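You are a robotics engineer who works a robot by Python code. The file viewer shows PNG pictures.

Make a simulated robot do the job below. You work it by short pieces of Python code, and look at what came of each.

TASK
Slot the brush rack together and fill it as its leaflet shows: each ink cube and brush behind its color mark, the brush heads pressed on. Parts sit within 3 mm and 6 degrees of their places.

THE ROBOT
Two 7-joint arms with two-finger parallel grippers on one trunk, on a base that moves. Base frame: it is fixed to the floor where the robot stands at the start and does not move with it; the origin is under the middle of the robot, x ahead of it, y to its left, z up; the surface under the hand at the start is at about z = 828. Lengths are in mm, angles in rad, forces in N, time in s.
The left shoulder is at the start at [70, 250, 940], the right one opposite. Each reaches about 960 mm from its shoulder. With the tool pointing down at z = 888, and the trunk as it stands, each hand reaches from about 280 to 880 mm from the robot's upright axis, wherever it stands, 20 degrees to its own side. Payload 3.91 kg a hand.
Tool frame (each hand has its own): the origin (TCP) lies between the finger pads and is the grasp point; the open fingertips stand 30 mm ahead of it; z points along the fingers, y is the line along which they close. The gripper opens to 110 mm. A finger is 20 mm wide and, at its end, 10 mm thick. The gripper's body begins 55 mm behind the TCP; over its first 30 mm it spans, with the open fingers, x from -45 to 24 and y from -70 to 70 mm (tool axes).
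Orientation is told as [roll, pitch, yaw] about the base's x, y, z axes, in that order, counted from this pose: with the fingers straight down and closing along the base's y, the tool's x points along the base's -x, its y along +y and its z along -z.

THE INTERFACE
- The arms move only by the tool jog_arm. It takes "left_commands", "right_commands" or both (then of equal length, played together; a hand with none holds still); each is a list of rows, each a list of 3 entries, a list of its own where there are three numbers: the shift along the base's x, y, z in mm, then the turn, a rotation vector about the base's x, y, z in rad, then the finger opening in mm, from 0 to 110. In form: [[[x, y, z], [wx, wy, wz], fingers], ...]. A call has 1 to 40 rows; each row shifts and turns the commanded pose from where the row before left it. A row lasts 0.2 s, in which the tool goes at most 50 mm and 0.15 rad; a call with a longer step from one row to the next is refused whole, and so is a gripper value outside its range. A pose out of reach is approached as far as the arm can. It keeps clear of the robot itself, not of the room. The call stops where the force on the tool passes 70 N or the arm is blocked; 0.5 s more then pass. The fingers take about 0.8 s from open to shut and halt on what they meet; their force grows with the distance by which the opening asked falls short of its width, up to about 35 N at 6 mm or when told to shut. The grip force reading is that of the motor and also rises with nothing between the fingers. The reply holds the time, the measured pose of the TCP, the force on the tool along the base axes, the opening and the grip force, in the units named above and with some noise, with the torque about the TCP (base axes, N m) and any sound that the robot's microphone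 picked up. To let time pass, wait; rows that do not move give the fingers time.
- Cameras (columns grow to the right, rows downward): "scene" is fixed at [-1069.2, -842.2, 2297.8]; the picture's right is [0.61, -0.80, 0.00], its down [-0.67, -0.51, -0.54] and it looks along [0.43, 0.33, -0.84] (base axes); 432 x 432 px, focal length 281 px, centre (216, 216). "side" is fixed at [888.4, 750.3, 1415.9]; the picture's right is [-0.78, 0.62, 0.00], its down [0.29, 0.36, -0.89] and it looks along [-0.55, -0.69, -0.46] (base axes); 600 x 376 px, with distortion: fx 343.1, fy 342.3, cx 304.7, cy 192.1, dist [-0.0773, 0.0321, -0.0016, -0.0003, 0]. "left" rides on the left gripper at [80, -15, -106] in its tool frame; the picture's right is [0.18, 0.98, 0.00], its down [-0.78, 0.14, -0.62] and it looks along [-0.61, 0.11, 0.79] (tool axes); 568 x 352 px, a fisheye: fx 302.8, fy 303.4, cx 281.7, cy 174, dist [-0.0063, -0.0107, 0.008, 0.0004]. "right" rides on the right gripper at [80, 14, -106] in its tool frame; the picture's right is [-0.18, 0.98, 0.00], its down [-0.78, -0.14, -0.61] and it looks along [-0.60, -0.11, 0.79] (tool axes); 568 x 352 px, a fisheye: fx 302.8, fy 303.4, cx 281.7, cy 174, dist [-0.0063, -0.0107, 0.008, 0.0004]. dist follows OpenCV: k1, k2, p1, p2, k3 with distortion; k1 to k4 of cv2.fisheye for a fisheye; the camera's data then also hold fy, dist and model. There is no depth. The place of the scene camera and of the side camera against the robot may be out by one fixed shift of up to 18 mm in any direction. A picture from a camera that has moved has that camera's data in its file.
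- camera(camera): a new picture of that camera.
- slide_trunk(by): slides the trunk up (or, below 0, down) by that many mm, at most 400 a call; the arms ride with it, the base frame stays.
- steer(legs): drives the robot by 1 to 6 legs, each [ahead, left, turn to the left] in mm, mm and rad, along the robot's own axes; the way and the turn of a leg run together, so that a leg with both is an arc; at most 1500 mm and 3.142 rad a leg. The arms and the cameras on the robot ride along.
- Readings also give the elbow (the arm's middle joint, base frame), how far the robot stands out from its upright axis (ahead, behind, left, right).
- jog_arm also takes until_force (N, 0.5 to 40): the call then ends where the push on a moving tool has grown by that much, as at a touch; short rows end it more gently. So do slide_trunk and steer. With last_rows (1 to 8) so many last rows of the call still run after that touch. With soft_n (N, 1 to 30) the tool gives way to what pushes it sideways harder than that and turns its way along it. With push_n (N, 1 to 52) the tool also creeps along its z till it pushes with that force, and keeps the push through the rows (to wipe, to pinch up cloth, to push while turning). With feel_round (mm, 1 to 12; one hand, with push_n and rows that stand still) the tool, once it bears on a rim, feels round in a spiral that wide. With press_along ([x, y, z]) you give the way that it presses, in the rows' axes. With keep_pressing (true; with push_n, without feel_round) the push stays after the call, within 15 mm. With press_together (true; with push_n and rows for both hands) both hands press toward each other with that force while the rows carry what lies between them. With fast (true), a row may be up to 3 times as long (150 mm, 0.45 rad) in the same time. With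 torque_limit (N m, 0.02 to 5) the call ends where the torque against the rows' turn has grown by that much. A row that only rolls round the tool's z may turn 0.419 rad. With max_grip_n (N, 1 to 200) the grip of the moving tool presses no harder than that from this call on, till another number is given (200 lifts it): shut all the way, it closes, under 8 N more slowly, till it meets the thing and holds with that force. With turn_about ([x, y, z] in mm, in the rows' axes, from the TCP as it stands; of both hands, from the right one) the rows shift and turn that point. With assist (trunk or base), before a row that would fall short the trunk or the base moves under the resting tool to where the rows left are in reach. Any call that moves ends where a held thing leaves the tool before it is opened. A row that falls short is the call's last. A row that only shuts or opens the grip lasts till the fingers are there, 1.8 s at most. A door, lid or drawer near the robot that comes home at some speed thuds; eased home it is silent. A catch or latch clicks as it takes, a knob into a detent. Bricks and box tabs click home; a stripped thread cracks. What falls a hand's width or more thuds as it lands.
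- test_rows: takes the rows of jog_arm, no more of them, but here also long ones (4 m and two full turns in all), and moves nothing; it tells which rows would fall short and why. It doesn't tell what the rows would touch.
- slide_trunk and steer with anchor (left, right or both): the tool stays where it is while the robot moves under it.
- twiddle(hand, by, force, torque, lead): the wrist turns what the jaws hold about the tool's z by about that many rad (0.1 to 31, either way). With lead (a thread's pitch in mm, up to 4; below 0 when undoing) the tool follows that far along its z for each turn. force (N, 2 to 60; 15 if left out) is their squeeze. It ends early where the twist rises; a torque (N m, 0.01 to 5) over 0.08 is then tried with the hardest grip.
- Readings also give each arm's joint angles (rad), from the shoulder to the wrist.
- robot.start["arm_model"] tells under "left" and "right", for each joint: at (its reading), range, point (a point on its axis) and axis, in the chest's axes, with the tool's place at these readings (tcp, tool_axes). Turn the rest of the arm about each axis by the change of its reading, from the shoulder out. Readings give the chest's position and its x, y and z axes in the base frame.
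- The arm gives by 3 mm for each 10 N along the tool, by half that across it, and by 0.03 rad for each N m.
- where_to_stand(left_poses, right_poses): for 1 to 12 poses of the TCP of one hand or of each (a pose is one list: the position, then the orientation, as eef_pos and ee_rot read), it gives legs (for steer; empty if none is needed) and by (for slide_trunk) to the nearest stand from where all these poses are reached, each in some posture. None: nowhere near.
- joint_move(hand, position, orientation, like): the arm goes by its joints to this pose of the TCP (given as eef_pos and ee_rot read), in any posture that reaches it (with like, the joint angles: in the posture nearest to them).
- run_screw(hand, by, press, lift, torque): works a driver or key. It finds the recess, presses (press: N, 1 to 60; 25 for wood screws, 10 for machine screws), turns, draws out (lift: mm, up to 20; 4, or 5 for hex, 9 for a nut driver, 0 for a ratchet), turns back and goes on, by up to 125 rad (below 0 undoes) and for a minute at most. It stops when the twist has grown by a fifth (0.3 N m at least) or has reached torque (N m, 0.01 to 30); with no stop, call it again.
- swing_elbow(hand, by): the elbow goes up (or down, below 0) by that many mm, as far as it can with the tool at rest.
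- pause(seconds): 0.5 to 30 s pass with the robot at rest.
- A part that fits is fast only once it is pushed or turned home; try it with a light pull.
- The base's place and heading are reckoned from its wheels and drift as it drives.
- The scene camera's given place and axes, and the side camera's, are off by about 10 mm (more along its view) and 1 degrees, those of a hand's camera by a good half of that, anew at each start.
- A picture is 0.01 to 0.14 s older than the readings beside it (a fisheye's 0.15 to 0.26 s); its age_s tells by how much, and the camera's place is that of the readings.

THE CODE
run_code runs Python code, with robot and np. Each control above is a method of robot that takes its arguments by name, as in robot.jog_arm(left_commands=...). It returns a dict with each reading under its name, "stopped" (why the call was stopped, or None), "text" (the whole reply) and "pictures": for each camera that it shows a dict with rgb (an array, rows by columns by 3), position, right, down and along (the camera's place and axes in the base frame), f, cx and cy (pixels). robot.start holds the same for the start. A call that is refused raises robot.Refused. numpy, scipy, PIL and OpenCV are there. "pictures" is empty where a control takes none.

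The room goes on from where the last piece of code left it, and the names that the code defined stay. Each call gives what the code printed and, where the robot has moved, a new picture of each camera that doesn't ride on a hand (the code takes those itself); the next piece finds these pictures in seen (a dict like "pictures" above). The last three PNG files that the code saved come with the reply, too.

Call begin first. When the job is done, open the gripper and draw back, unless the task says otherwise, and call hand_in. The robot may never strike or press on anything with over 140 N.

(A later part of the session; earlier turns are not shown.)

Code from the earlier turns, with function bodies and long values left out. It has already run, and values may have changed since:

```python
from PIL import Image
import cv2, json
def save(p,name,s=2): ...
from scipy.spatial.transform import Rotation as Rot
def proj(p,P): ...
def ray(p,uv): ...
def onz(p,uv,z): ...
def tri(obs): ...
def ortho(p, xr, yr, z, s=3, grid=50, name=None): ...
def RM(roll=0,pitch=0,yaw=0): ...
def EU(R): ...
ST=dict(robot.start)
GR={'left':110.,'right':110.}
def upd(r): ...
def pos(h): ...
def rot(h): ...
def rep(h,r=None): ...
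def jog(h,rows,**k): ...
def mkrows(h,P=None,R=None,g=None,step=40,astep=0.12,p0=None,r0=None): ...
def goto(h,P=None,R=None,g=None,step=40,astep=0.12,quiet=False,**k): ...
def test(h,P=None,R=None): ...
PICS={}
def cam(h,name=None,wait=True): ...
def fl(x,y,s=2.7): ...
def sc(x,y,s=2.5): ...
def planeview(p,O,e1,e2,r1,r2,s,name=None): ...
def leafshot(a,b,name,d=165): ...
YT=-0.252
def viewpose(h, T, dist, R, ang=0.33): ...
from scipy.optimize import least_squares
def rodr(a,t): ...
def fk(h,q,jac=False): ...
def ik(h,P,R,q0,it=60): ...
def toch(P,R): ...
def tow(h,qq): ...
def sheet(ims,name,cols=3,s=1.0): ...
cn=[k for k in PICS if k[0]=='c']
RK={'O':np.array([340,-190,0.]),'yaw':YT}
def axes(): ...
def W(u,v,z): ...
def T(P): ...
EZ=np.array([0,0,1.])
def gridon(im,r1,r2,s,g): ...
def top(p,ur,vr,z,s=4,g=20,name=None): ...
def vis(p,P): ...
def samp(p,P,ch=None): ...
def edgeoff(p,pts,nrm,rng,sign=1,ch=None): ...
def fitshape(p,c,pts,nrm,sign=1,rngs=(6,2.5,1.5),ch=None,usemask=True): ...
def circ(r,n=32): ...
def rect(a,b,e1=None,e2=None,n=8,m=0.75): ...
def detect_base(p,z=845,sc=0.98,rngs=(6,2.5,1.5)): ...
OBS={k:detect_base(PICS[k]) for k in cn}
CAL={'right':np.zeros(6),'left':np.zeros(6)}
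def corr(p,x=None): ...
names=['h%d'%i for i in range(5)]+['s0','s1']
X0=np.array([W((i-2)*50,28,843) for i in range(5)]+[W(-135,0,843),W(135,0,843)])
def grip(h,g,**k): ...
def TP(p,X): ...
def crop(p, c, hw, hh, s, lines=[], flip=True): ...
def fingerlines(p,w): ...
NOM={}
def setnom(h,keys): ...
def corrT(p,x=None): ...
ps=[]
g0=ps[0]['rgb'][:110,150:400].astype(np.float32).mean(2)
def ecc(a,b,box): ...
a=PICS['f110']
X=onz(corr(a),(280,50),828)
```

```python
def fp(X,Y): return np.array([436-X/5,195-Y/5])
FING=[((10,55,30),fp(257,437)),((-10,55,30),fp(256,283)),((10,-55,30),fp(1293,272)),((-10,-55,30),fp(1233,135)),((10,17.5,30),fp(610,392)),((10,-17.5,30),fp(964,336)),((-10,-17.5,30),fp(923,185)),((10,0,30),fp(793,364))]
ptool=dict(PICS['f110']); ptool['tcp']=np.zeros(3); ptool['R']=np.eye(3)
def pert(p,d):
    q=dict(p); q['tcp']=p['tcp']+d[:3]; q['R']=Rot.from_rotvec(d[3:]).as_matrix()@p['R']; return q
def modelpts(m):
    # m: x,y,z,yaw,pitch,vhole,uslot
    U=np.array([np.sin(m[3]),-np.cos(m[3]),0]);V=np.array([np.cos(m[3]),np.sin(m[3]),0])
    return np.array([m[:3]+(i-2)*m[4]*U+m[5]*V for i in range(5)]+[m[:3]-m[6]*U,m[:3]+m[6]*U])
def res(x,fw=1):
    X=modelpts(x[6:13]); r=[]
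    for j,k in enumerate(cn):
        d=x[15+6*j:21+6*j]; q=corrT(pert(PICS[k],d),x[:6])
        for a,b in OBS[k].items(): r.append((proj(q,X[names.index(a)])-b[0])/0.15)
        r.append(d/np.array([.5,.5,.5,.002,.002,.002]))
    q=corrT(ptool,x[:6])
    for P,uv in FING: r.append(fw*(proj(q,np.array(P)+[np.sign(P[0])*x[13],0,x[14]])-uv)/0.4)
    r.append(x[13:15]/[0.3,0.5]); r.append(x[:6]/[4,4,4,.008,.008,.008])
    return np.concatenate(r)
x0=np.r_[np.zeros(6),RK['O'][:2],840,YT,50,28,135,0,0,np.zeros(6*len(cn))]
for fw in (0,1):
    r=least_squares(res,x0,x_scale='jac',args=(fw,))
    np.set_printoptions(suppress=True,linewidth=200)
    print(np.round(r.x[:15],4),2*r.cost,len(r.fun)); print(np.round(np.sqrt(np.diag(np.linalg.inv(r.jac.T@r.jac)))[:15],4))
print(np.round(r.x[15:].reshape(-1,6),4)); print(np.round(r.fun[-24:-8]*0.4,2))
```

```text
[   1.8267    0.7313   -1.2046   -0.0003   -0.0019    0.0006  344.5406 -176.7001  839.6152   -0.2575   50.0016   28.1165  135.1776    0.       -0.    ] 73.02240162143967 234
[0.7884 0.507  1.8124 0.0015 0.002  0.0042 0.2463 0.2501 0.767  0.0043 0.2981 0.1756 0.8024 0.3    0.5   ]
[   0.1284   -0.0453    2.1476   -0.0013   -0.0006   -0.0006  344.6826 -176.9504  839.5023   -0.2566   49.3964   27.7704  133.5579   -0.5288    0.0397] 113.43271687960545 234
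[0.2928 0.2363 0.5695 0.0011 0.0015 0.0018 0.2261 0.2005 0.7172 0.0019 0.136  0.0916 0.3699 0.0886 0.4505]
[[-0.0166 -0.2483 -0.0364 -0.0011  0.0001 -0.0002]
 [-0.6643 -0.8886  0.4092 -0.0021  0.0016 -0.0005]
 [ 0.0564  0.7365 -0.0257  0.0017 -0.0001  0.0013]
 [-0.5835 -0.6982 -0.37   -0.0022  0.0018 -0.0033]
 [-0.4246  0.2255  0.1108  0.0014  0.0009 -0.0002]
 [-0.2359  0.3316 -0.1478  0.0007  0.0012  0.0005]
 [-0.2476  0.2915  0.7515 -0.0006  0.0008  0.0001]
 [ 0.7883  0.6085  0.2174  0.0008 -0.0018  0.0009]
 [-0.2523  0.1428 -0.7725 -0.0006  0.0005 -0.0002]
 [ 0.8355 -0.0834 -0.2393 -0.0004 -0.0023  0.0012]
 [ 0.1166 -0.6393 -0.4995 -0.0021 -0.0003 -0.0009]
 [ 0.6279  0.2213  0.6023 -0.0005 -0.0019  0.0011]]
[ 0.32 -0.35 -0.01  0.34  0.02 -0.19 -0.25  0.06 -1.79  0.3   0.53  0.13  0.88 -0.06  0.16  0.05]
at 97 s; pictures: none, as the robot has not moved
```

```python
def res(x,fw=1):
    X=modelpts(x[6:13]); r=[]
    for j,k in enumerate(cn):
        d=x[16+6*j:22+6*j]; q=corrT(pert(PICS[k],d),x[:6])
        for a,b in OBS[k].items(): r.append((proj(q,X[names.index(a)])-b[0])/0.2)
        r.append(d/np.array([.5,.5,.5,.0016,.0016,.0016]))
    r.append((x[10:13]-[50,28,135])/0.02)
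    r.append(x[13:16]/[0.5,0.7,0.7]); r.append(x[:6]/[4,4,4,.008,.008,.008])
    q=corrT(ptool,x[:6])
    for P,uv in FING: r.append(fw*(proj(q,np.array(P)+[np.sign(P[0])*x[13],np.sign(P[1])*x[15],x[14]])-uv)/0.4)
    return np.concatenate(r)
x0=np.r_[np.zeros(6),RK['O'][:2],840,YT,50,28,135,0,0,0,np.zeros(6*len(cn))]
r=least_squares(res,x0,x_scale='jac')
print(np.round(r.x[:16],4),2*r.cost,len(r.fun)); print(np.round(np.sqrt(np.diag(np.linalg.inv(r.jac.T@r.jac)))[:16],4)); print(np.round(r.fun[-16:]*0.4,2))
CAL['right']=r.x[:6].copy(); RK['O']=np.r_[r.x[6:8],0]; RK['yaw']=r.x[9]; ZB=r.x[8]; YT=r.x[9]
def shot(name=None,h='right'):
    p=corrT(cam(h)); p['w']=ST[h+'_gripper_width']
    if name: PICS[name]=p
    return p
for k in cn+['f110']: PICS[k]=corrT(PICS[k])
# views of the sides in their stand
SC=W(-210,0,880)
for i,(yaw,pit,d) in enumerate([(YT,0.25,260),(YT+1.45,-0.2,270),(YT+1.45,-0.6,250)]):
    R=RM(0,pit,yaw); P=viewpose('right',SC,d,R,0.42); print(T(P),test('right',P,R)[:150])
```

```text
[   1.8613    0.1536   -0.6379   -0.0015   -0.0024   -0.0002  344.5873 -176.7845  839.3287   -0.2571   49.9817   28.0072  135.0048   -0.3856   -0.31      0.9333] 79.6202705303371 238
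[0.4243 0.2577 0.5748 0.0011 0.0016 0.0019 0.2189 0.2057 0.588  0.0019 0.0174 0.0193 0.0197 0.0961 0.5222 0.144 ]
[ 0.23 -0.37 -0.1   0.17  0.32 -0.19  0.03 -0.08 -0.49  0.11 -0.45  0.33 -0.06 -0.04  0.3   0.04]
[-214.50604428    7.41232882 1013.10507244] every row is in reach
[-154.02692324  -12.05053835 1011.19632647] every row is in reach
[-124.48057942  -14.20309847  968.19545649] every row is in reach
at 97 s; pictures: scene, side
```

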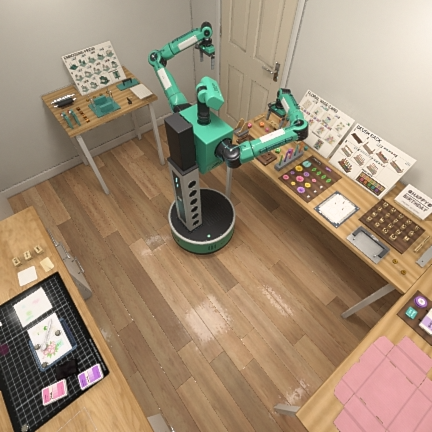

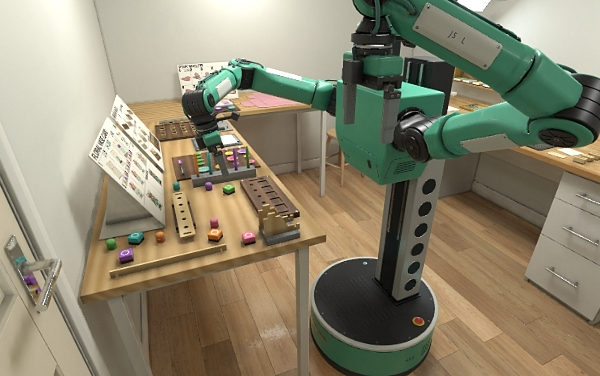

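```python
for i,(yaw,pit,d) in enumerate([(YT,0.25,260),(YT+1.45,-0.2,270),(YT+1.45,-0.6,250)]):
    R=RM(0,pit,yaw); P=viewpose('right',SC,d,R,0.42); goto('right',P,R); p=shot('sd%d'%i)
    Image.fromarray(crop(p,proj(p,SC),130,85,5)).save('abc'[i]+'.png')
```

```text
right pos [ 404.8   26.2 1012.7] rot [-0.007  0.248 -0.259] F [-0.7, 0.8, 0.0] T [-0.03, -0.01, -0.01] w 110.2 gf 0.1 stop None
right pos [ 371.7  -24.4 1011.2] rot [ 0.006 -0.198  1.192] F [-0.3, 0.1, -0.3] T [0.0, -0.04, -0.03] w 110.2 gf 0.0 stop None
right pos [361.8 -51.6 969.8] rot [-0.008 -0.601  1.196] F [0.5, 0.1, 1.3] T [0.0, 0.0, 0.01] w 110.2 gf 0.1 stop None
at 105 s; pictures: scene, side, a.png, b.png, c.png
```

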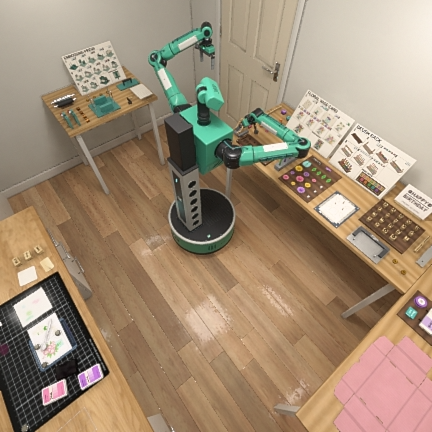

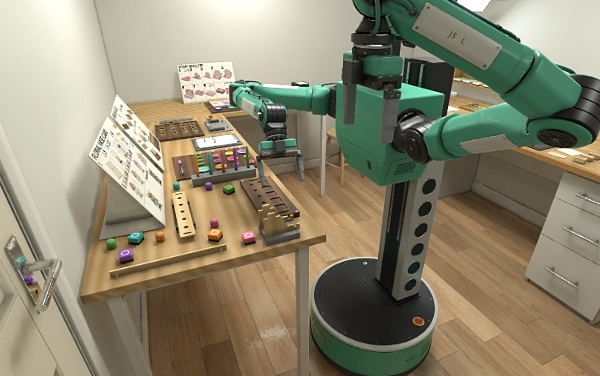

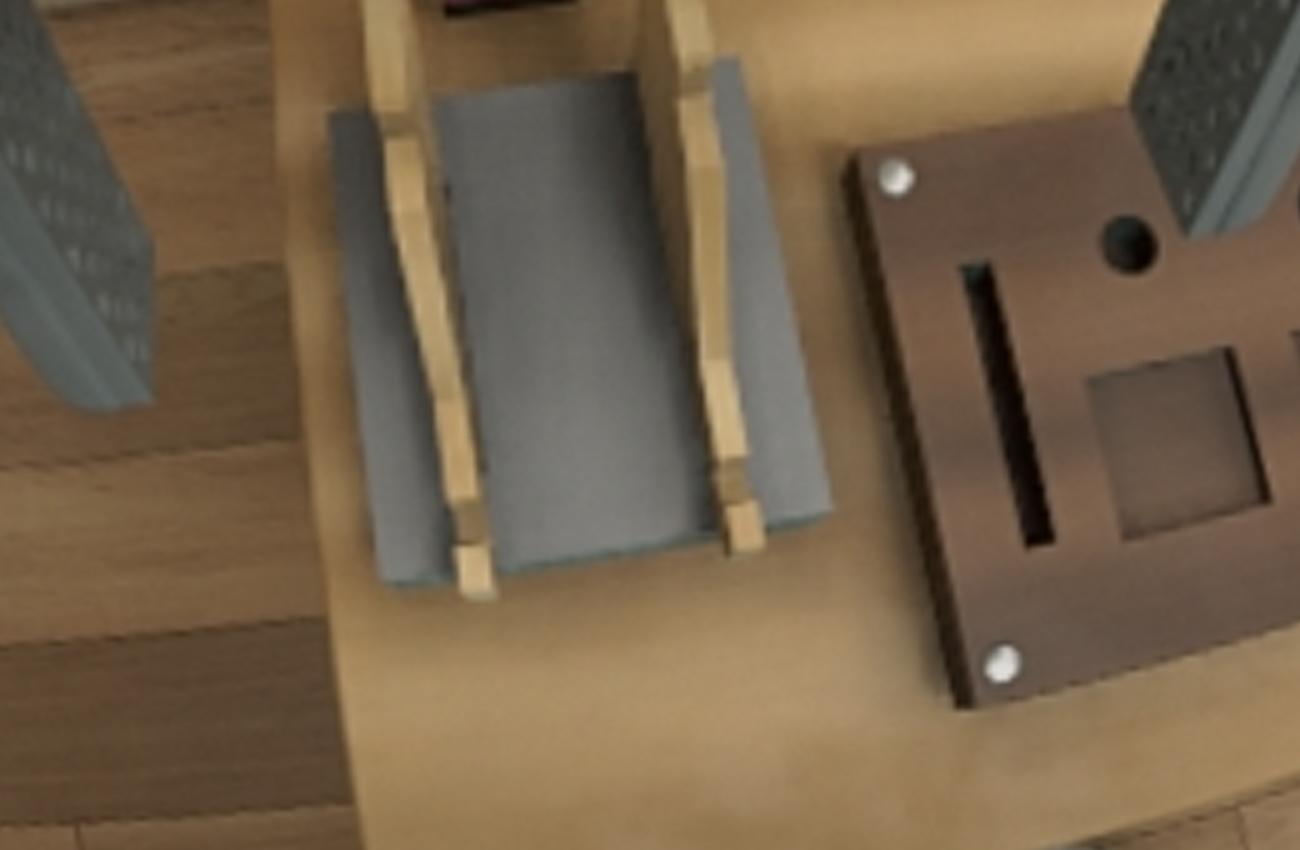

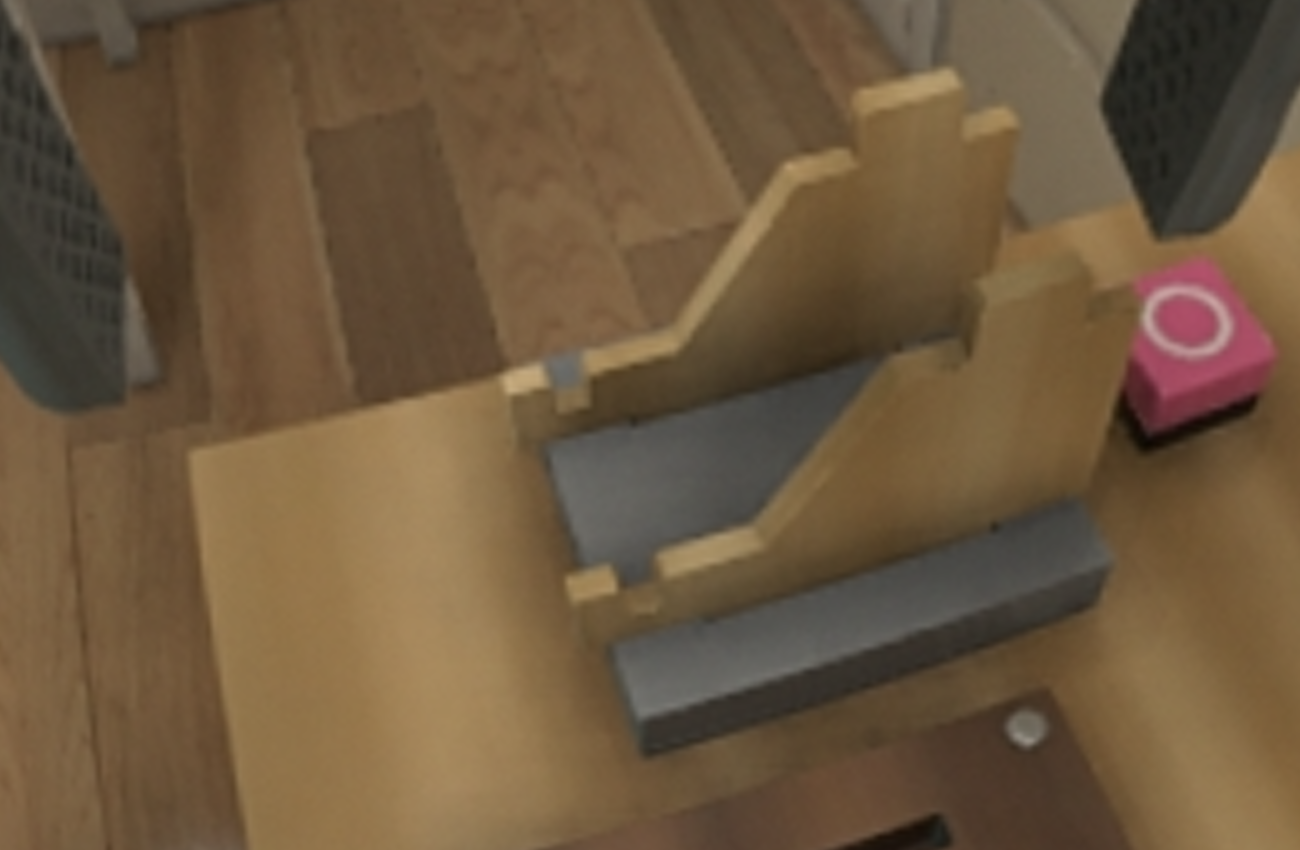

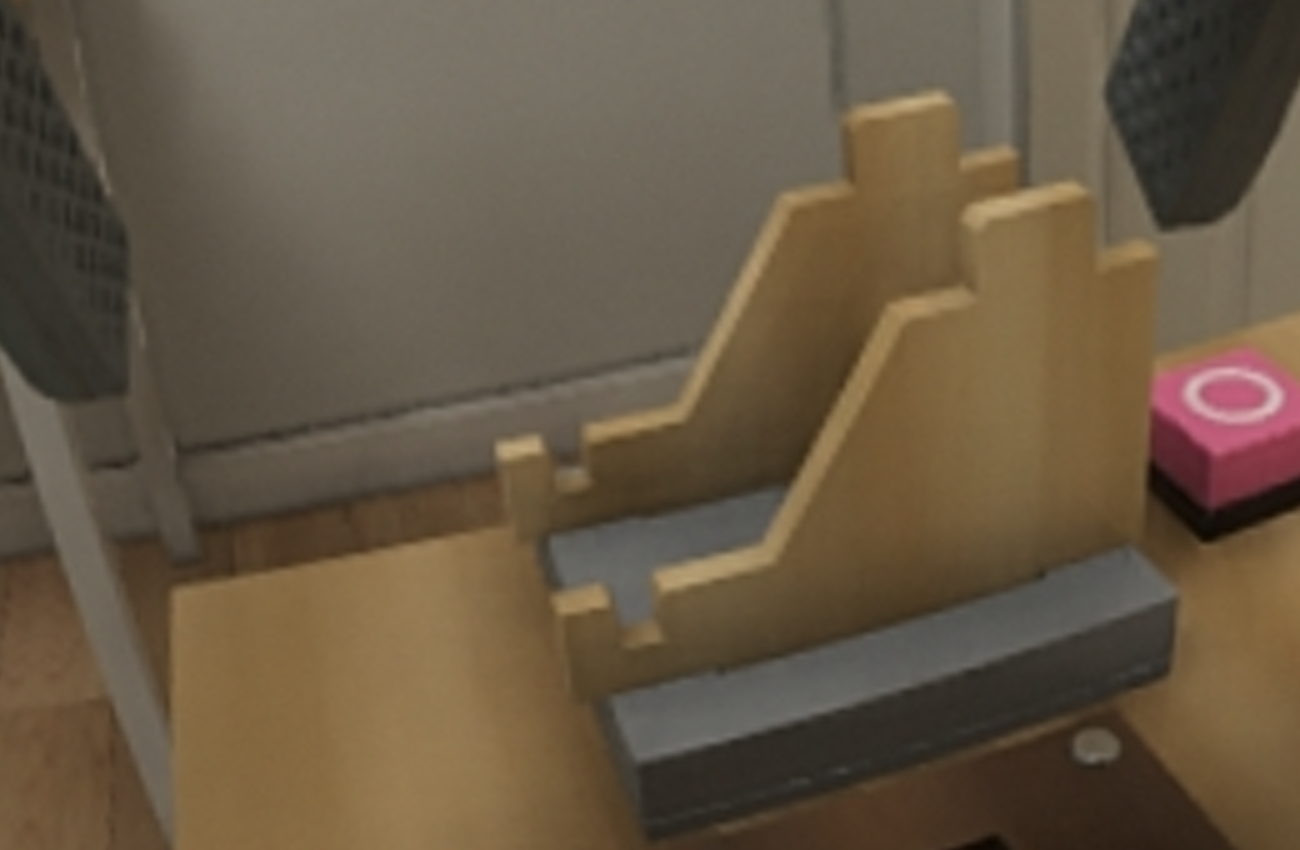

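```python
def cpx(p,C,hw,hh,s,X,Y):
    c=proj(p,C); return (c[0]+hw-X/s,c[1]+hh-Y/s)
def t3(*xy):
    X,e=tri([(PICS['sd%d'%i],cpx(PICS['sd%d'%i],SC,130,85,5,*q)) for i,q in enumerate(xy) if q])
    print(np.round(T(X),1),e)
t3((765,549),(574,600),(563,617)); t3((732,358),(763,552),(773,562)); t3((722,165),None,(905,320))
t3((495,596),(510,397),(505,462)); t3((466,395),(677,352),(688,420)); t3((425,205),(797,181),(790,208))
print('stand'); t3((832,512),(638,714),(638,763)); t3((738,58),(1110,558),(1178,596))
print('cube'); t3(None,(1187,322),(1233,394))
U,V=axes()
def side(p,u,vr,zr,s=6,g=10,name=None):
    U,V=axes(); im=planeview(p,W(u,0,0),V,EZ,vr,zr,s)
    if g: im=gridon(im,vr,zr,s,g)
    if name: Image.fromarray(im).save(name)
    return im
```

```text
[-191.8  -21.7  859. ] [array([0.1, 1.1]), array([1., 0.]), array([ 0.1, -0.3])]
[-191.    14.   859.7] [array([-0.4,  0.3]), array([0.9, 0.8]), array([-0.6, -0.7])]
[-191.9   38.1  899.1] [array([-0. ,  0.1]), array([ 0.1, -0. ])]
[-241.3  -21.8  858.5] [array([-0.1,  1.7]), array([1.4, 0.3]), array([ 0.2, -0.6])]
[-241.3   14.4  859. ] [array([-0.3, -0.1]), array([0.2, 0.6]), array([-0.2, -0.4])]
[-241.9   38.7  898.5] [array([-0.1, -0.1]), array([1. , 0.1]), array([-1.,  0.])]
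stand
[-175.   -15.6  839.4] [array([0.1, 0.6]), array([ 0.8, -0.2]), array([-0.2,  0. ])]
[-175.    83.4  838.8] [array([-0.1,  0.1]), array([0.3, 0.2]), array([-0.2, -0.1])]
cube
[-218.6  125.3  845.7] [array([ 0.5, -0. ]), array([-0.5,  0.1])]
at 105 s; pictures: none, as the robot has not moved
```

```python
sheet([side(PICS['sd2'],-191.7,(-35,105),(825,925),6),side(PICS['sd2'],-241.5,(-35,105),(825,925),6),side(PICS['sd1'],-191.7,(-35,105),(825,925),6),side(PICS['sd1'],-241.5,(-35,105),(825,925),6)],'a.png',2)
sheet([top(PICS['sd0'],(-270,-120),(-45,105),859,5,10),top(PICS['sd0'],(-270,-120),(-45,105),839.3,5,10)],'b.png',2)
```

```text
at 105 s; pictures: a.png, b.png
```

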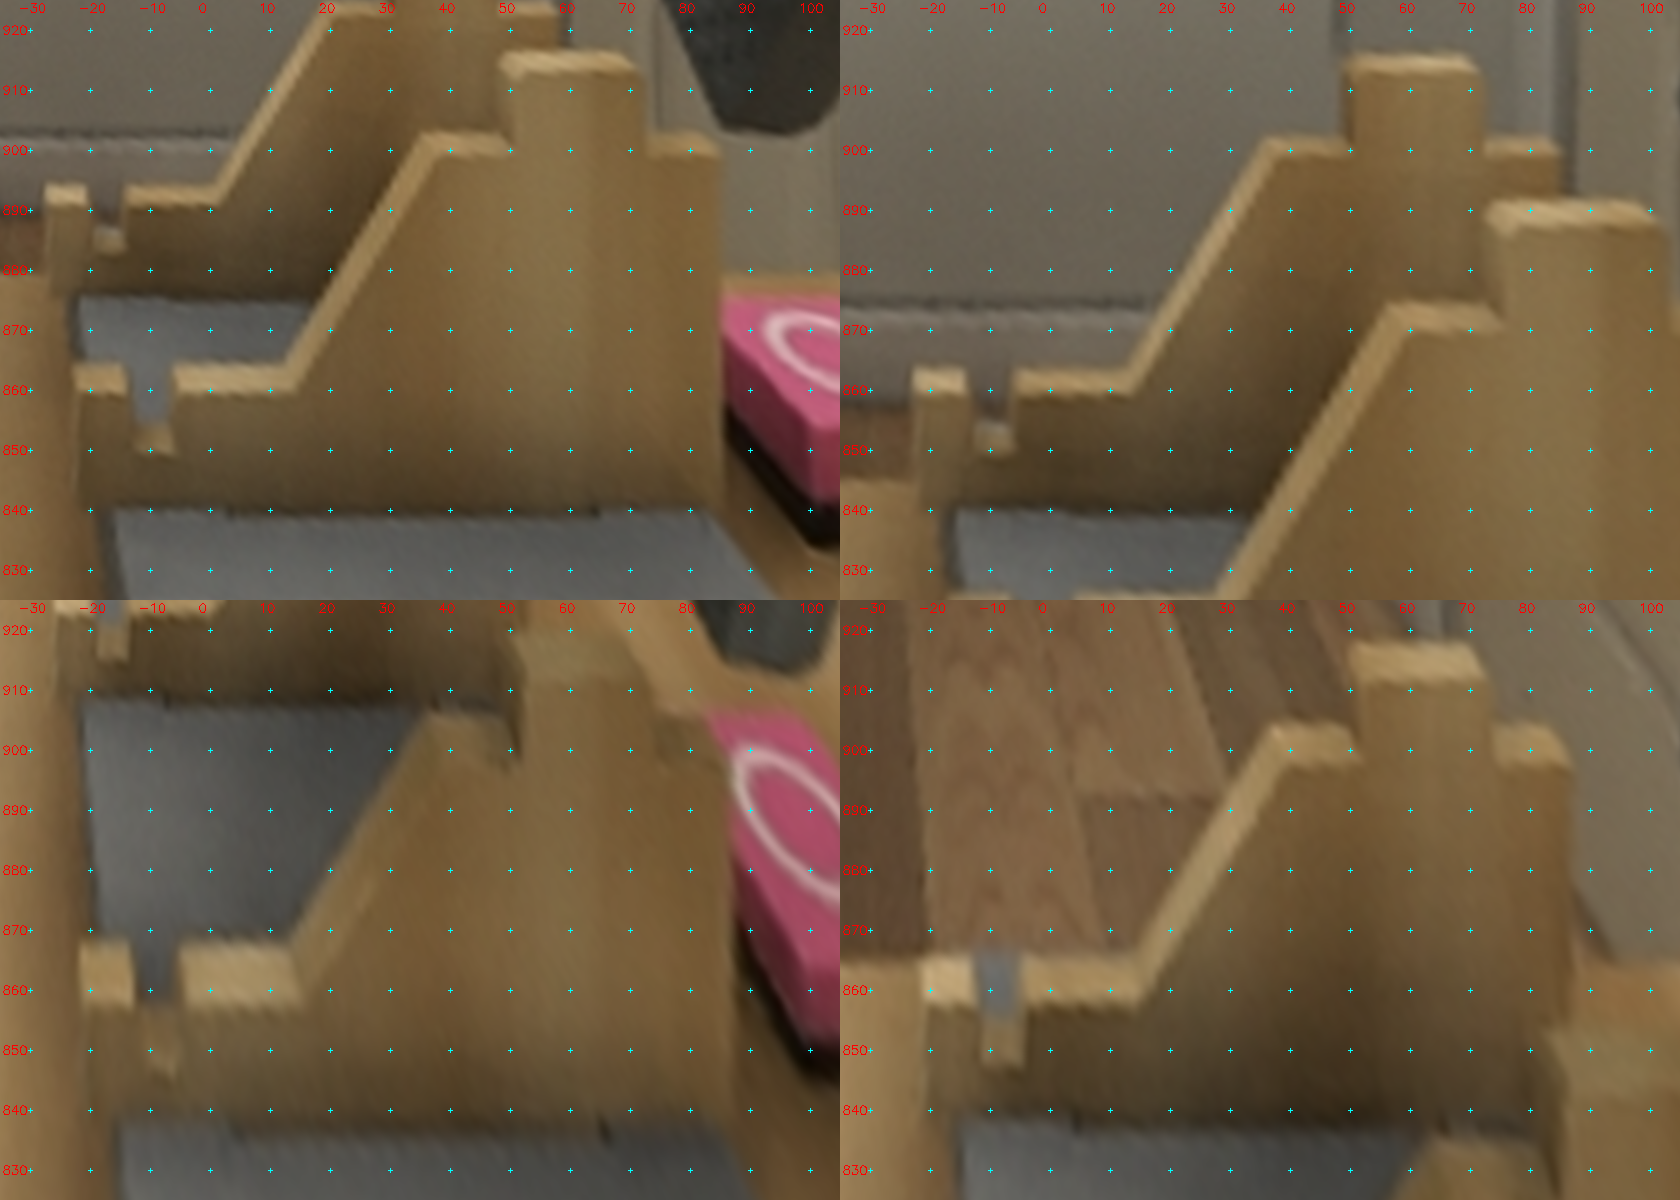

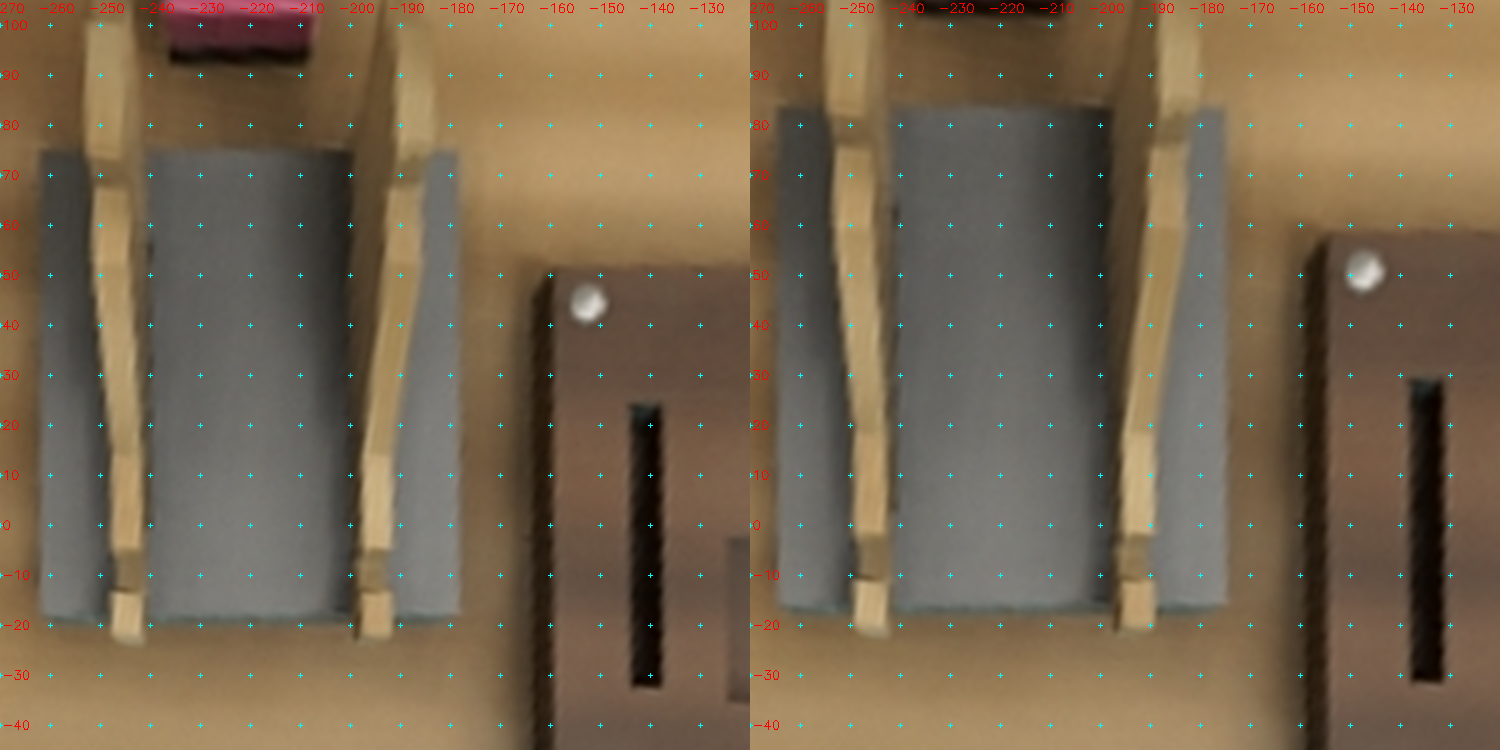

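```python
goto('right',W(-100,-20,1020),RM(0,-0.2,YT+0.7),quiet=True)
R=RM(0,-0.3,YT); P=W(-15,-75,975); print(test('right',P,R)[:200])
goto('right',P,R); p=shot('front'); save(p['rgb'][::-1,::-1],'a.png',2.5)
for n,(u,v,z,pit) in {'v1':(-150,200,1060,0.15),'v2':(120,170,1060,0.15),'v3':(-170,330,1080,-0.1)}.items():
    R=RM(0,pit,YT); P=W(u,v,z); t=test('right',P,R); print(n,t[:150])
    if 'every' in t: goto('right',P,R); shot(n)
sheet([PICS[k]['rgb'][::-1,::-1] for k in('v1','v2','v3') if k in PICS],'b.png',2,1.5)
```

```text
every row is in reach
right pos [ 274.8 -144.6  975.6] rot [ 0.003 -0.302 -0.256] F [0.7, 0.5, 0.4] T [0.0, 0.01, 0.01] w 110.2 gf 0.1 stop None
v1 every row is in reach
right pos [ 577.3  -81.2 1057.7] rot [-0.006  0.153 -0.257] F [0.3, 0.3, -0.2] T [0.0, -0.01, 0.02] w 110.2 gf 0.0 stop None
v2 every row is in reach
right pos [ 476.4 -337.7 1059.6] rot [ 0.     0.148 -0.255] F [0.8, 0.2, -0.9] T [-0.04, 0.01, 0.0] w 110.2 gf 0.2 stop None
v3 every row is in reach
right pos [ 707.   -94.8 1080.6] rot [ 0.001 -0.098 -0.261] F [0.0, -0.8, 0.6] T [0.03, -0.01, -0.01] w 110.2 gf 0.0 stop None
at 117 s; pictures: scene, side, a.png, b.png
```

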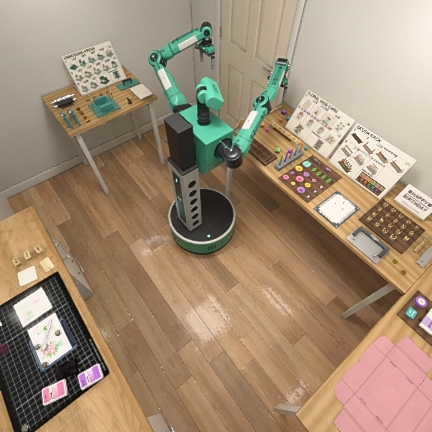

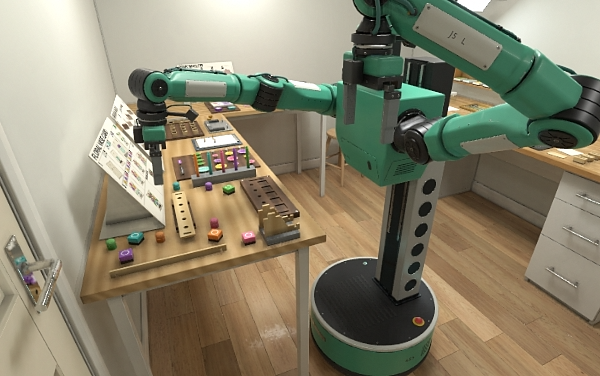

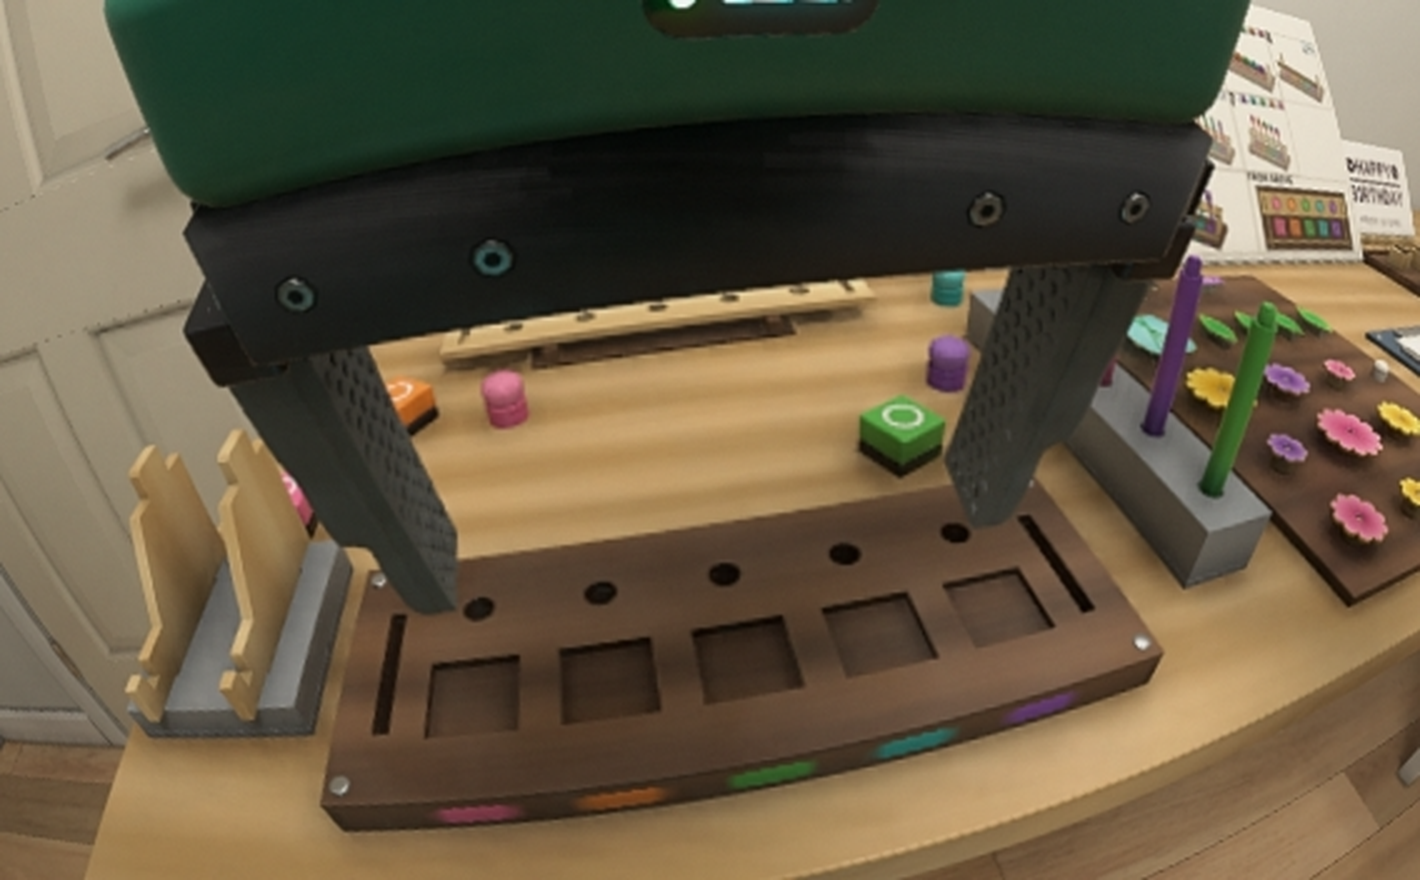

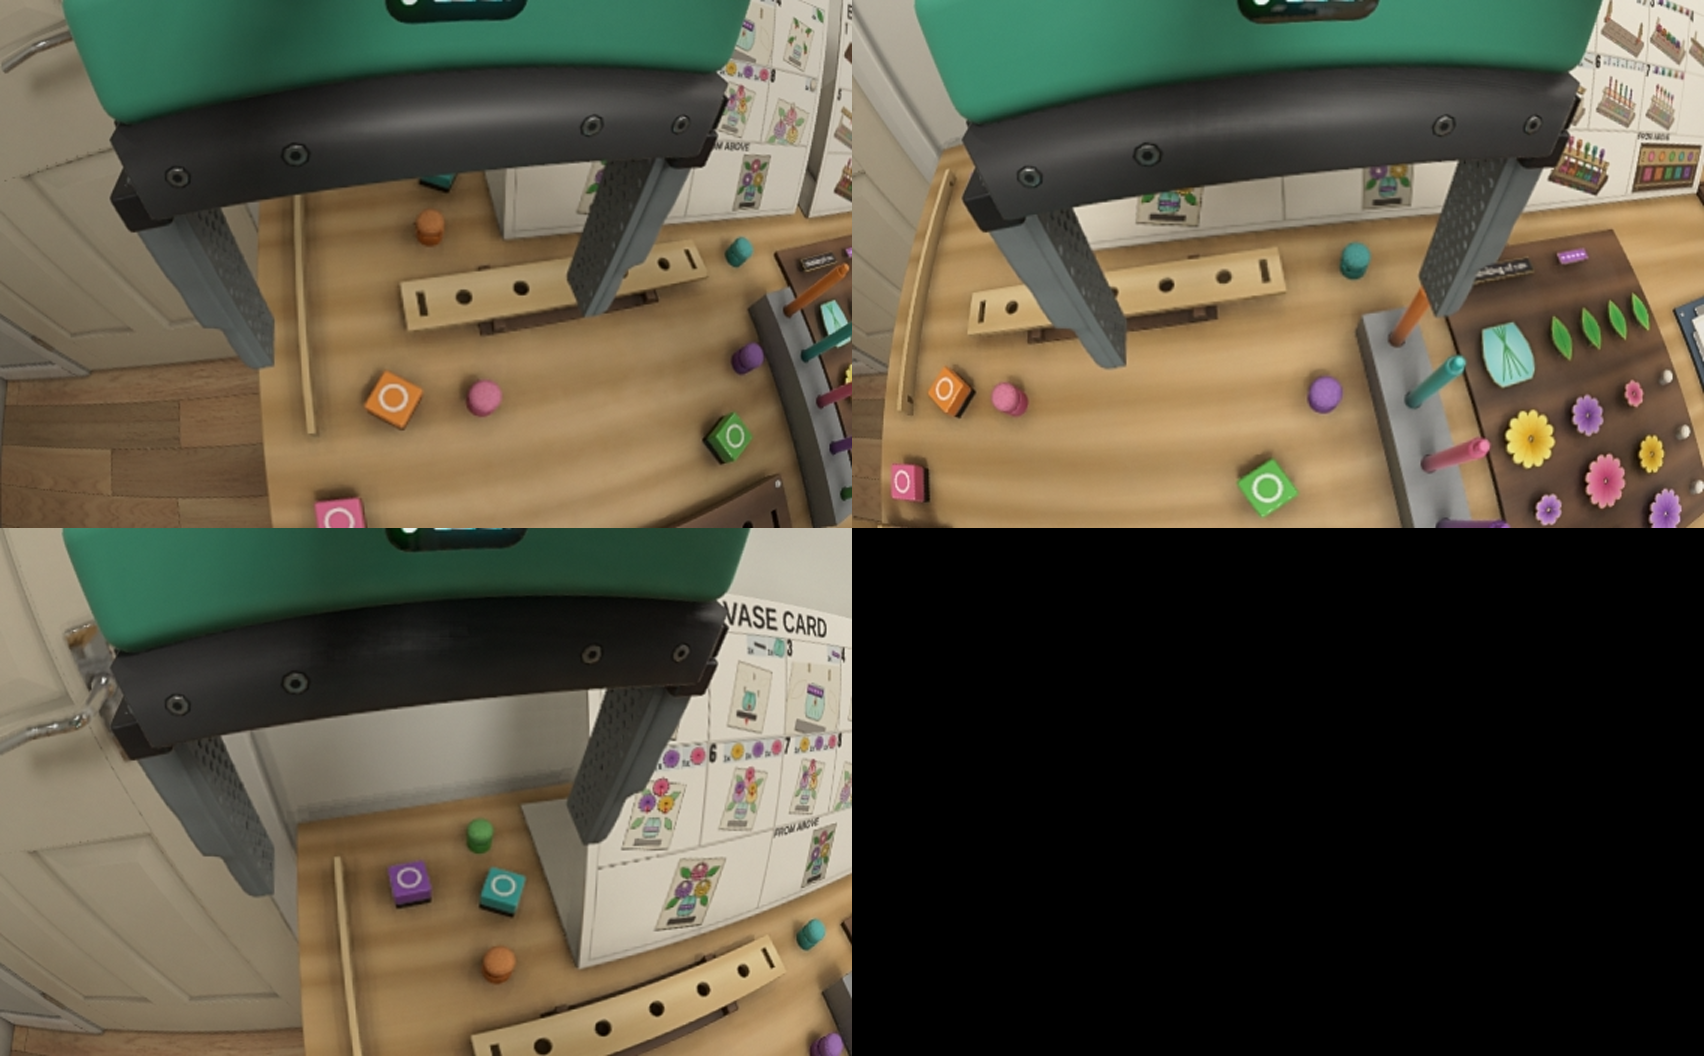

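```python
top(PICS['v3'],(-300,20),(250,560),846,3.3,20,'a.png')
top(PICS['v1'],(-300,40),(90,400),846,3.3,20,'b.png')
top(PICS['v2'],(-60,300),(50,380),846,3.3,20,'c.png')
```

```text
at 117 s; pictures: a.png, b.png, c.png
```

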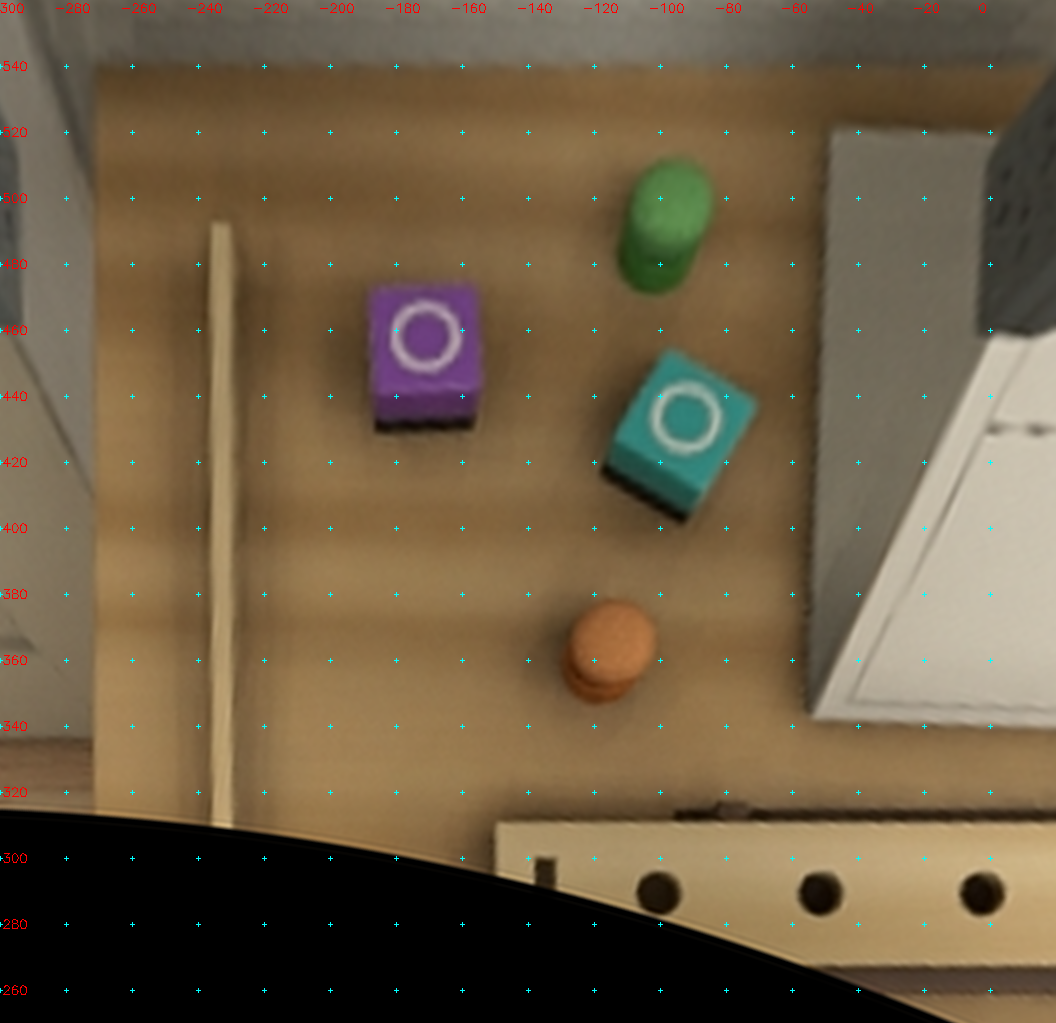

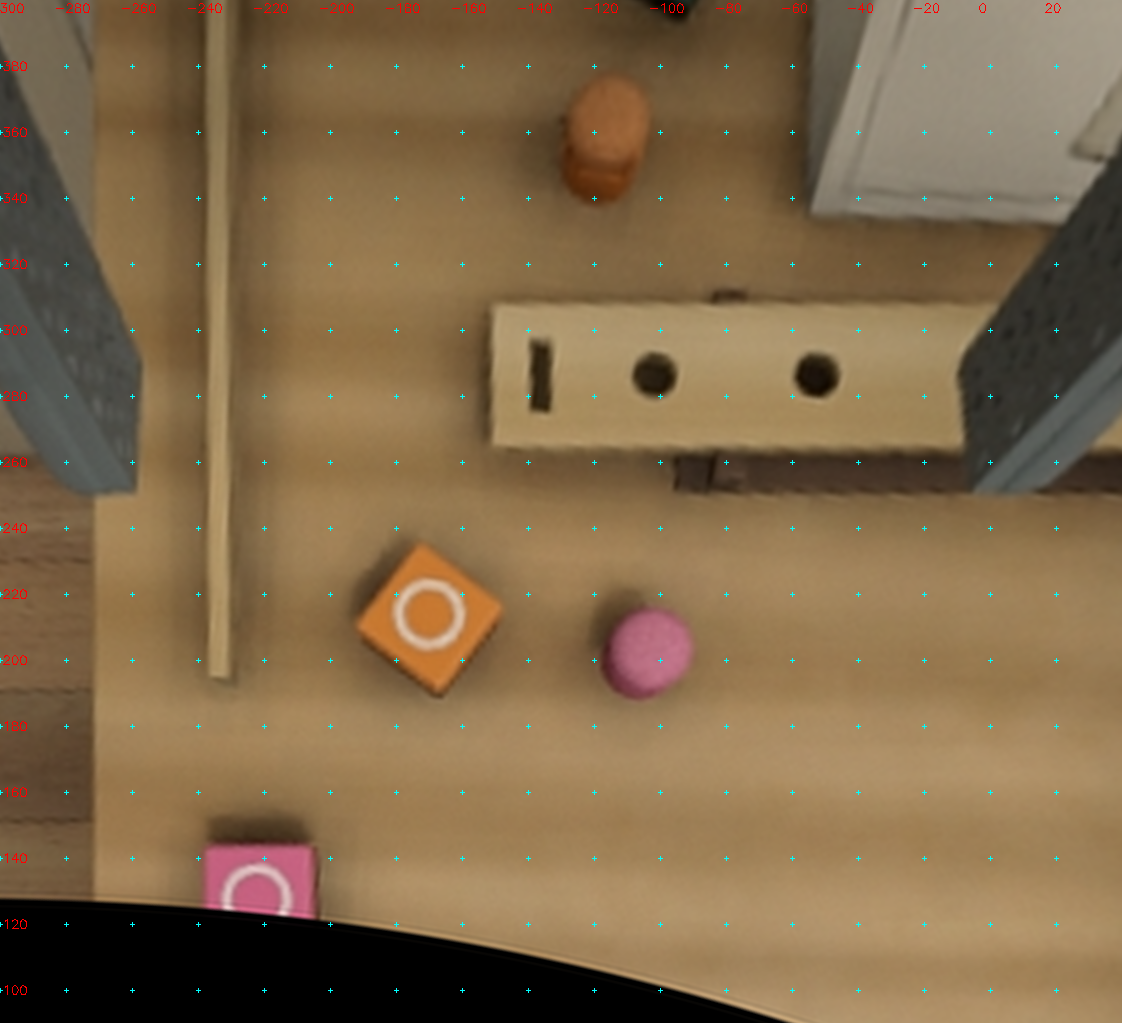

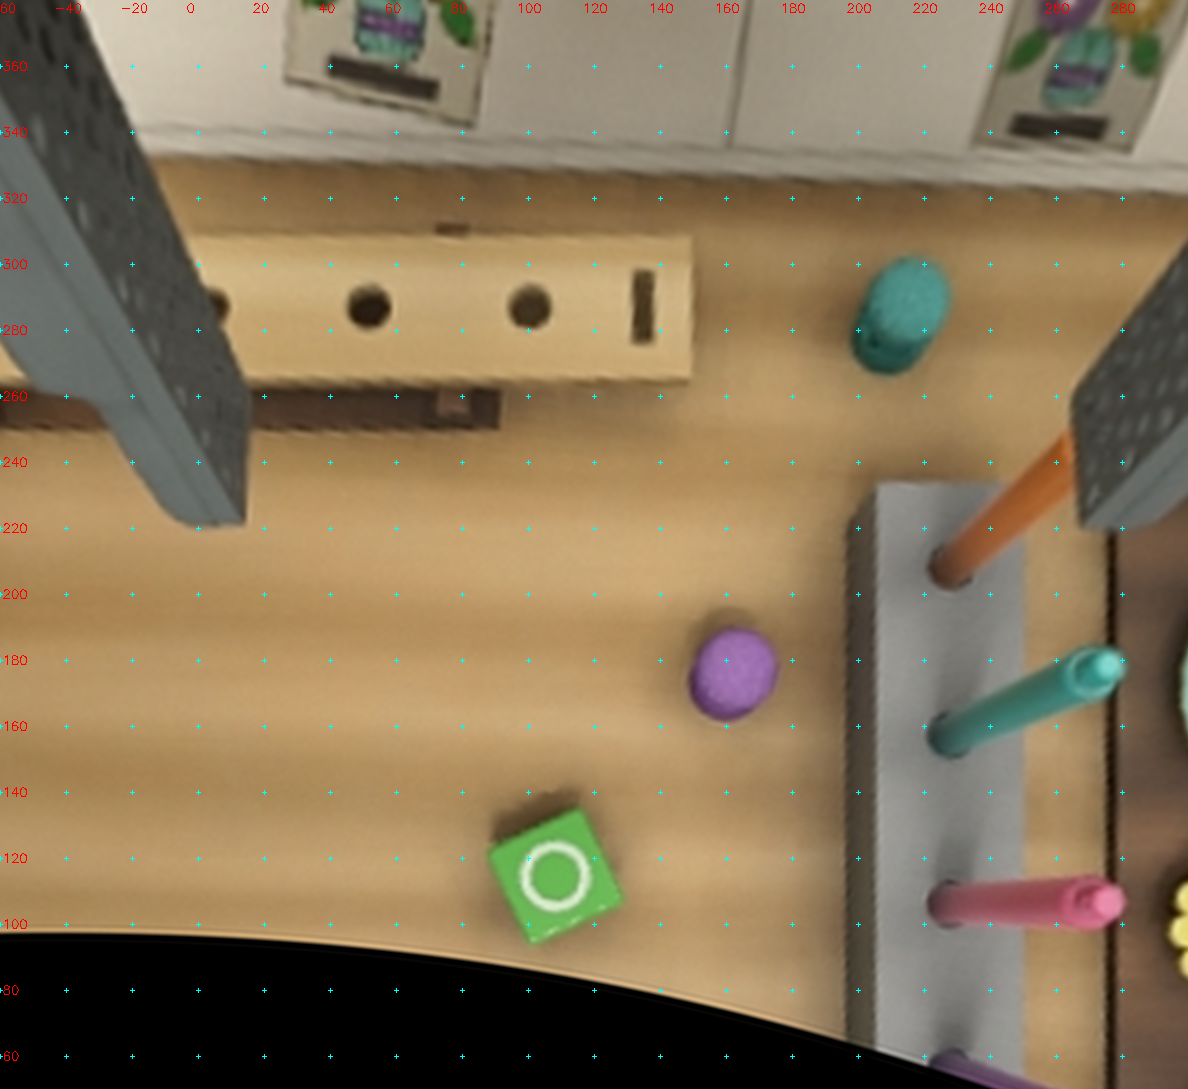

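```python
def err(h,P,R): return np.asarray(P)-pos(h),Rot.from_matrix(R@rot(h).T).as_rotvec()
def fine(h,P,R,n=3,tol=0.5,atol=0.004,step=40,verbose=False,**k):
    r=goto(h,P,R,quiet=True,step=step,**k)
    for i in range(n):
        if r['stopped']: print('STOP',r['stopped']); break
        d,w=err(h,P,R)
        if verbose: print(np.round(d,1),np.round(w,4))
        if np.linalg.norm(d)<tol and np.linalg.norm(w)<atol: break
        r=jog(h,[[d,w,GR[h]]])
    trep(h); return r
def trep(h='right'):
    U,V=axes(); F=np.array(ST.get(h+'_force')); Tq=np.array(ST[h+'_wrist_torque']); e=EU(rot(h))
    print(h,'uvz',np.round(T(pos(h)),1),'rpy',np.round(e-[0,0,RK['yaw']],3),'F',np.round([F@U,F@V,F[2]],1),'T',np.round([Tq@U,Tq@V,Tq[2]],2),'w',ST[h+'_gripper_width'],'gf',ST[h+'_gripper_force'],'stop',ST.get('stopped'))
    known=('time_s','left_','right_','trunk travel','robot x','stands out','chest ')
    for l in ST.get('text','').split('\n'):
        if l.strip() and not l.startswith(known): print('   >>',l)
def RT(yaw=0,pitch=0,roll=0): return RM(roll,pitch,RK['yaw']+yaw)
def basefeat(p,rngs=(3,1.5,1.2)):
    out=[]
    for i in range(5):
        c=W((i-2)*50,28,ZB); r=fitshape(p,c,*circ(6.5),rngs=rngs)
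        if r and r[2]<0.22 and abs(r[1])<0.6: out.append(('h%d'%i,c,r[0]))
    for i,s in enumerate((-1,1)):
        c=W(s*135,0,ZB); r=fitshape(p,c,*rect(6.6,60.8,m=0.6),rngs=rngs)
        if r and r[2]<0.3 and abs(r[1])<0.6: out.append(('s%d'%i,c,r[0]))
    return out
def reg(p,use=None,verbose=True,sp=0.7,sr=0.002,rngs=(3,1.5,1.2),extra=[]):
    fs=[f for f in basefeat(p,rngs) if use is None or f[0] in use]+extra
    if verbose: print('feat',[(n,np.round((T(m)-T(c))[:2],1).tolist()) for n,c,m in fs])
    if not fs: return p
    uv=[proj(p,m) for n,c,m in fs]
    def res(d):
        q=corrT(pert(p,d)); return np.r_[np.concatenate([(proj(q,f[1])-u)/0.2 for f,u in zip(fs,uv)]),d[:3]/sp,d[3:]/sr]
    r=least_squares(res,np.zeros(6),x_scale=[1,1,1,.003,.003,.003],loss='soft_l1',f_scale=2); q=corrT(pert(p,r.x)); q['d']=r.x
    if verbose: print('true tcp',np.round(T(q['tcp']),2),'d',np.round(T(q['tcp'])-T(p['tcp']),2),np.round(r.x[3:],4),'rms px',round(float(np.std(r.fun[:-6])*0.2),2))
    return q
SIDE=np.array([(-30,-12),(-30,0),(-56,0),(-56,20),(-46.6,20),(-46.6,10),(-39.4,10),(-39.4,20),(-20,20),(4,60),(17,60),(17,74),(39,74),(39,60),(52,60),(52,0),(30,0),(30,-12),(-30,-12)],float)
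def sidelines(u,v,z,col=(255,0,0)):
    return [(W(np.full(len(SIDE),u+s*3.),v+SIDE[:,0],z+SIDE[:,1]),col) for s in(1,-1)]+[(W(np.array([u-3.,u+3]),np.full(2,v+a),np.full(2,z+b)),col) for a,b in SIDE[3:15]]
def rectl(u,v,z,a,b,col=(0,255,0),ang=0):
    c,s=np.cos(ang),np.sin(ang); q=np.array([[-a,-b],[a,-b],[a,b],[-a,b],[-a,-b]])/2@np.array([[c,s],[-s,c]])
    return (W(u+q[:,0],v+q[:,1],np.full(5,float(z))),col)
def circl(u,v,z,r,col=(0,255,0)):
    a=np.linspace(0,2*np.pi,25); return (W(u+r*np.cos(a),v+r*np.sin(a),np.full(25,float(z))),col)
def show(p,C,hw,hh,s,lines,name): 
    im=crop(p,proj(p,C),hw,hh,s,lines)
    if name: Image.fromarray(im).save(name)
    return im
goto('right',W(-195,38,1060),RT(),g=30,quiet=True)
fine('right',W(-195,38,960),RT(),verbose=True)
p=reg(shot('g1'))
show(p,W(-185,25,870),110,90,5.5,sidelines(-195,35,ZB)+sidelines(-245,35,ZB)+[rectl(-135,0,ZB,6.8,61)],'a.png');
```

```text
[-1.6 -1.2 -0.3] [ 0.0032  0.0002 -0.0031]
[ 0.6  1.7 -0.6] [-0.0028 -0.0065  0.0039]
[-0.6 -1.3  0.6] [-0.0005  0.0022  0.0039]
right uvz [-194.7   38.1  959.3] rpy [ 0.002 -0.005  0.003] F [ 0.2 -0.6 -0.8] T [ 0.01 -0.05 -0.01] w 29.8 gf 0.1 stop None
   >> right joints allow a turn about the tool's z of: [1.92, -4.538]
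feat [('h0', [-1.2, 1.0]), ('h1', [-1.1, 1.0]), ('h2', [-1.0, 0.8]), ('h3', [-1.0, 0.8]), ('h4', [-1.3, 0.7]), ('s0', [-1.3, 1.1])]
true tcp [-195.11   38.84  960.99] d [ 1.15 -0.98 -0.21] [-0.0003  0.0009  0.0012] rms px 0.05
at 123 s; pictures: scene, side, a.png
```

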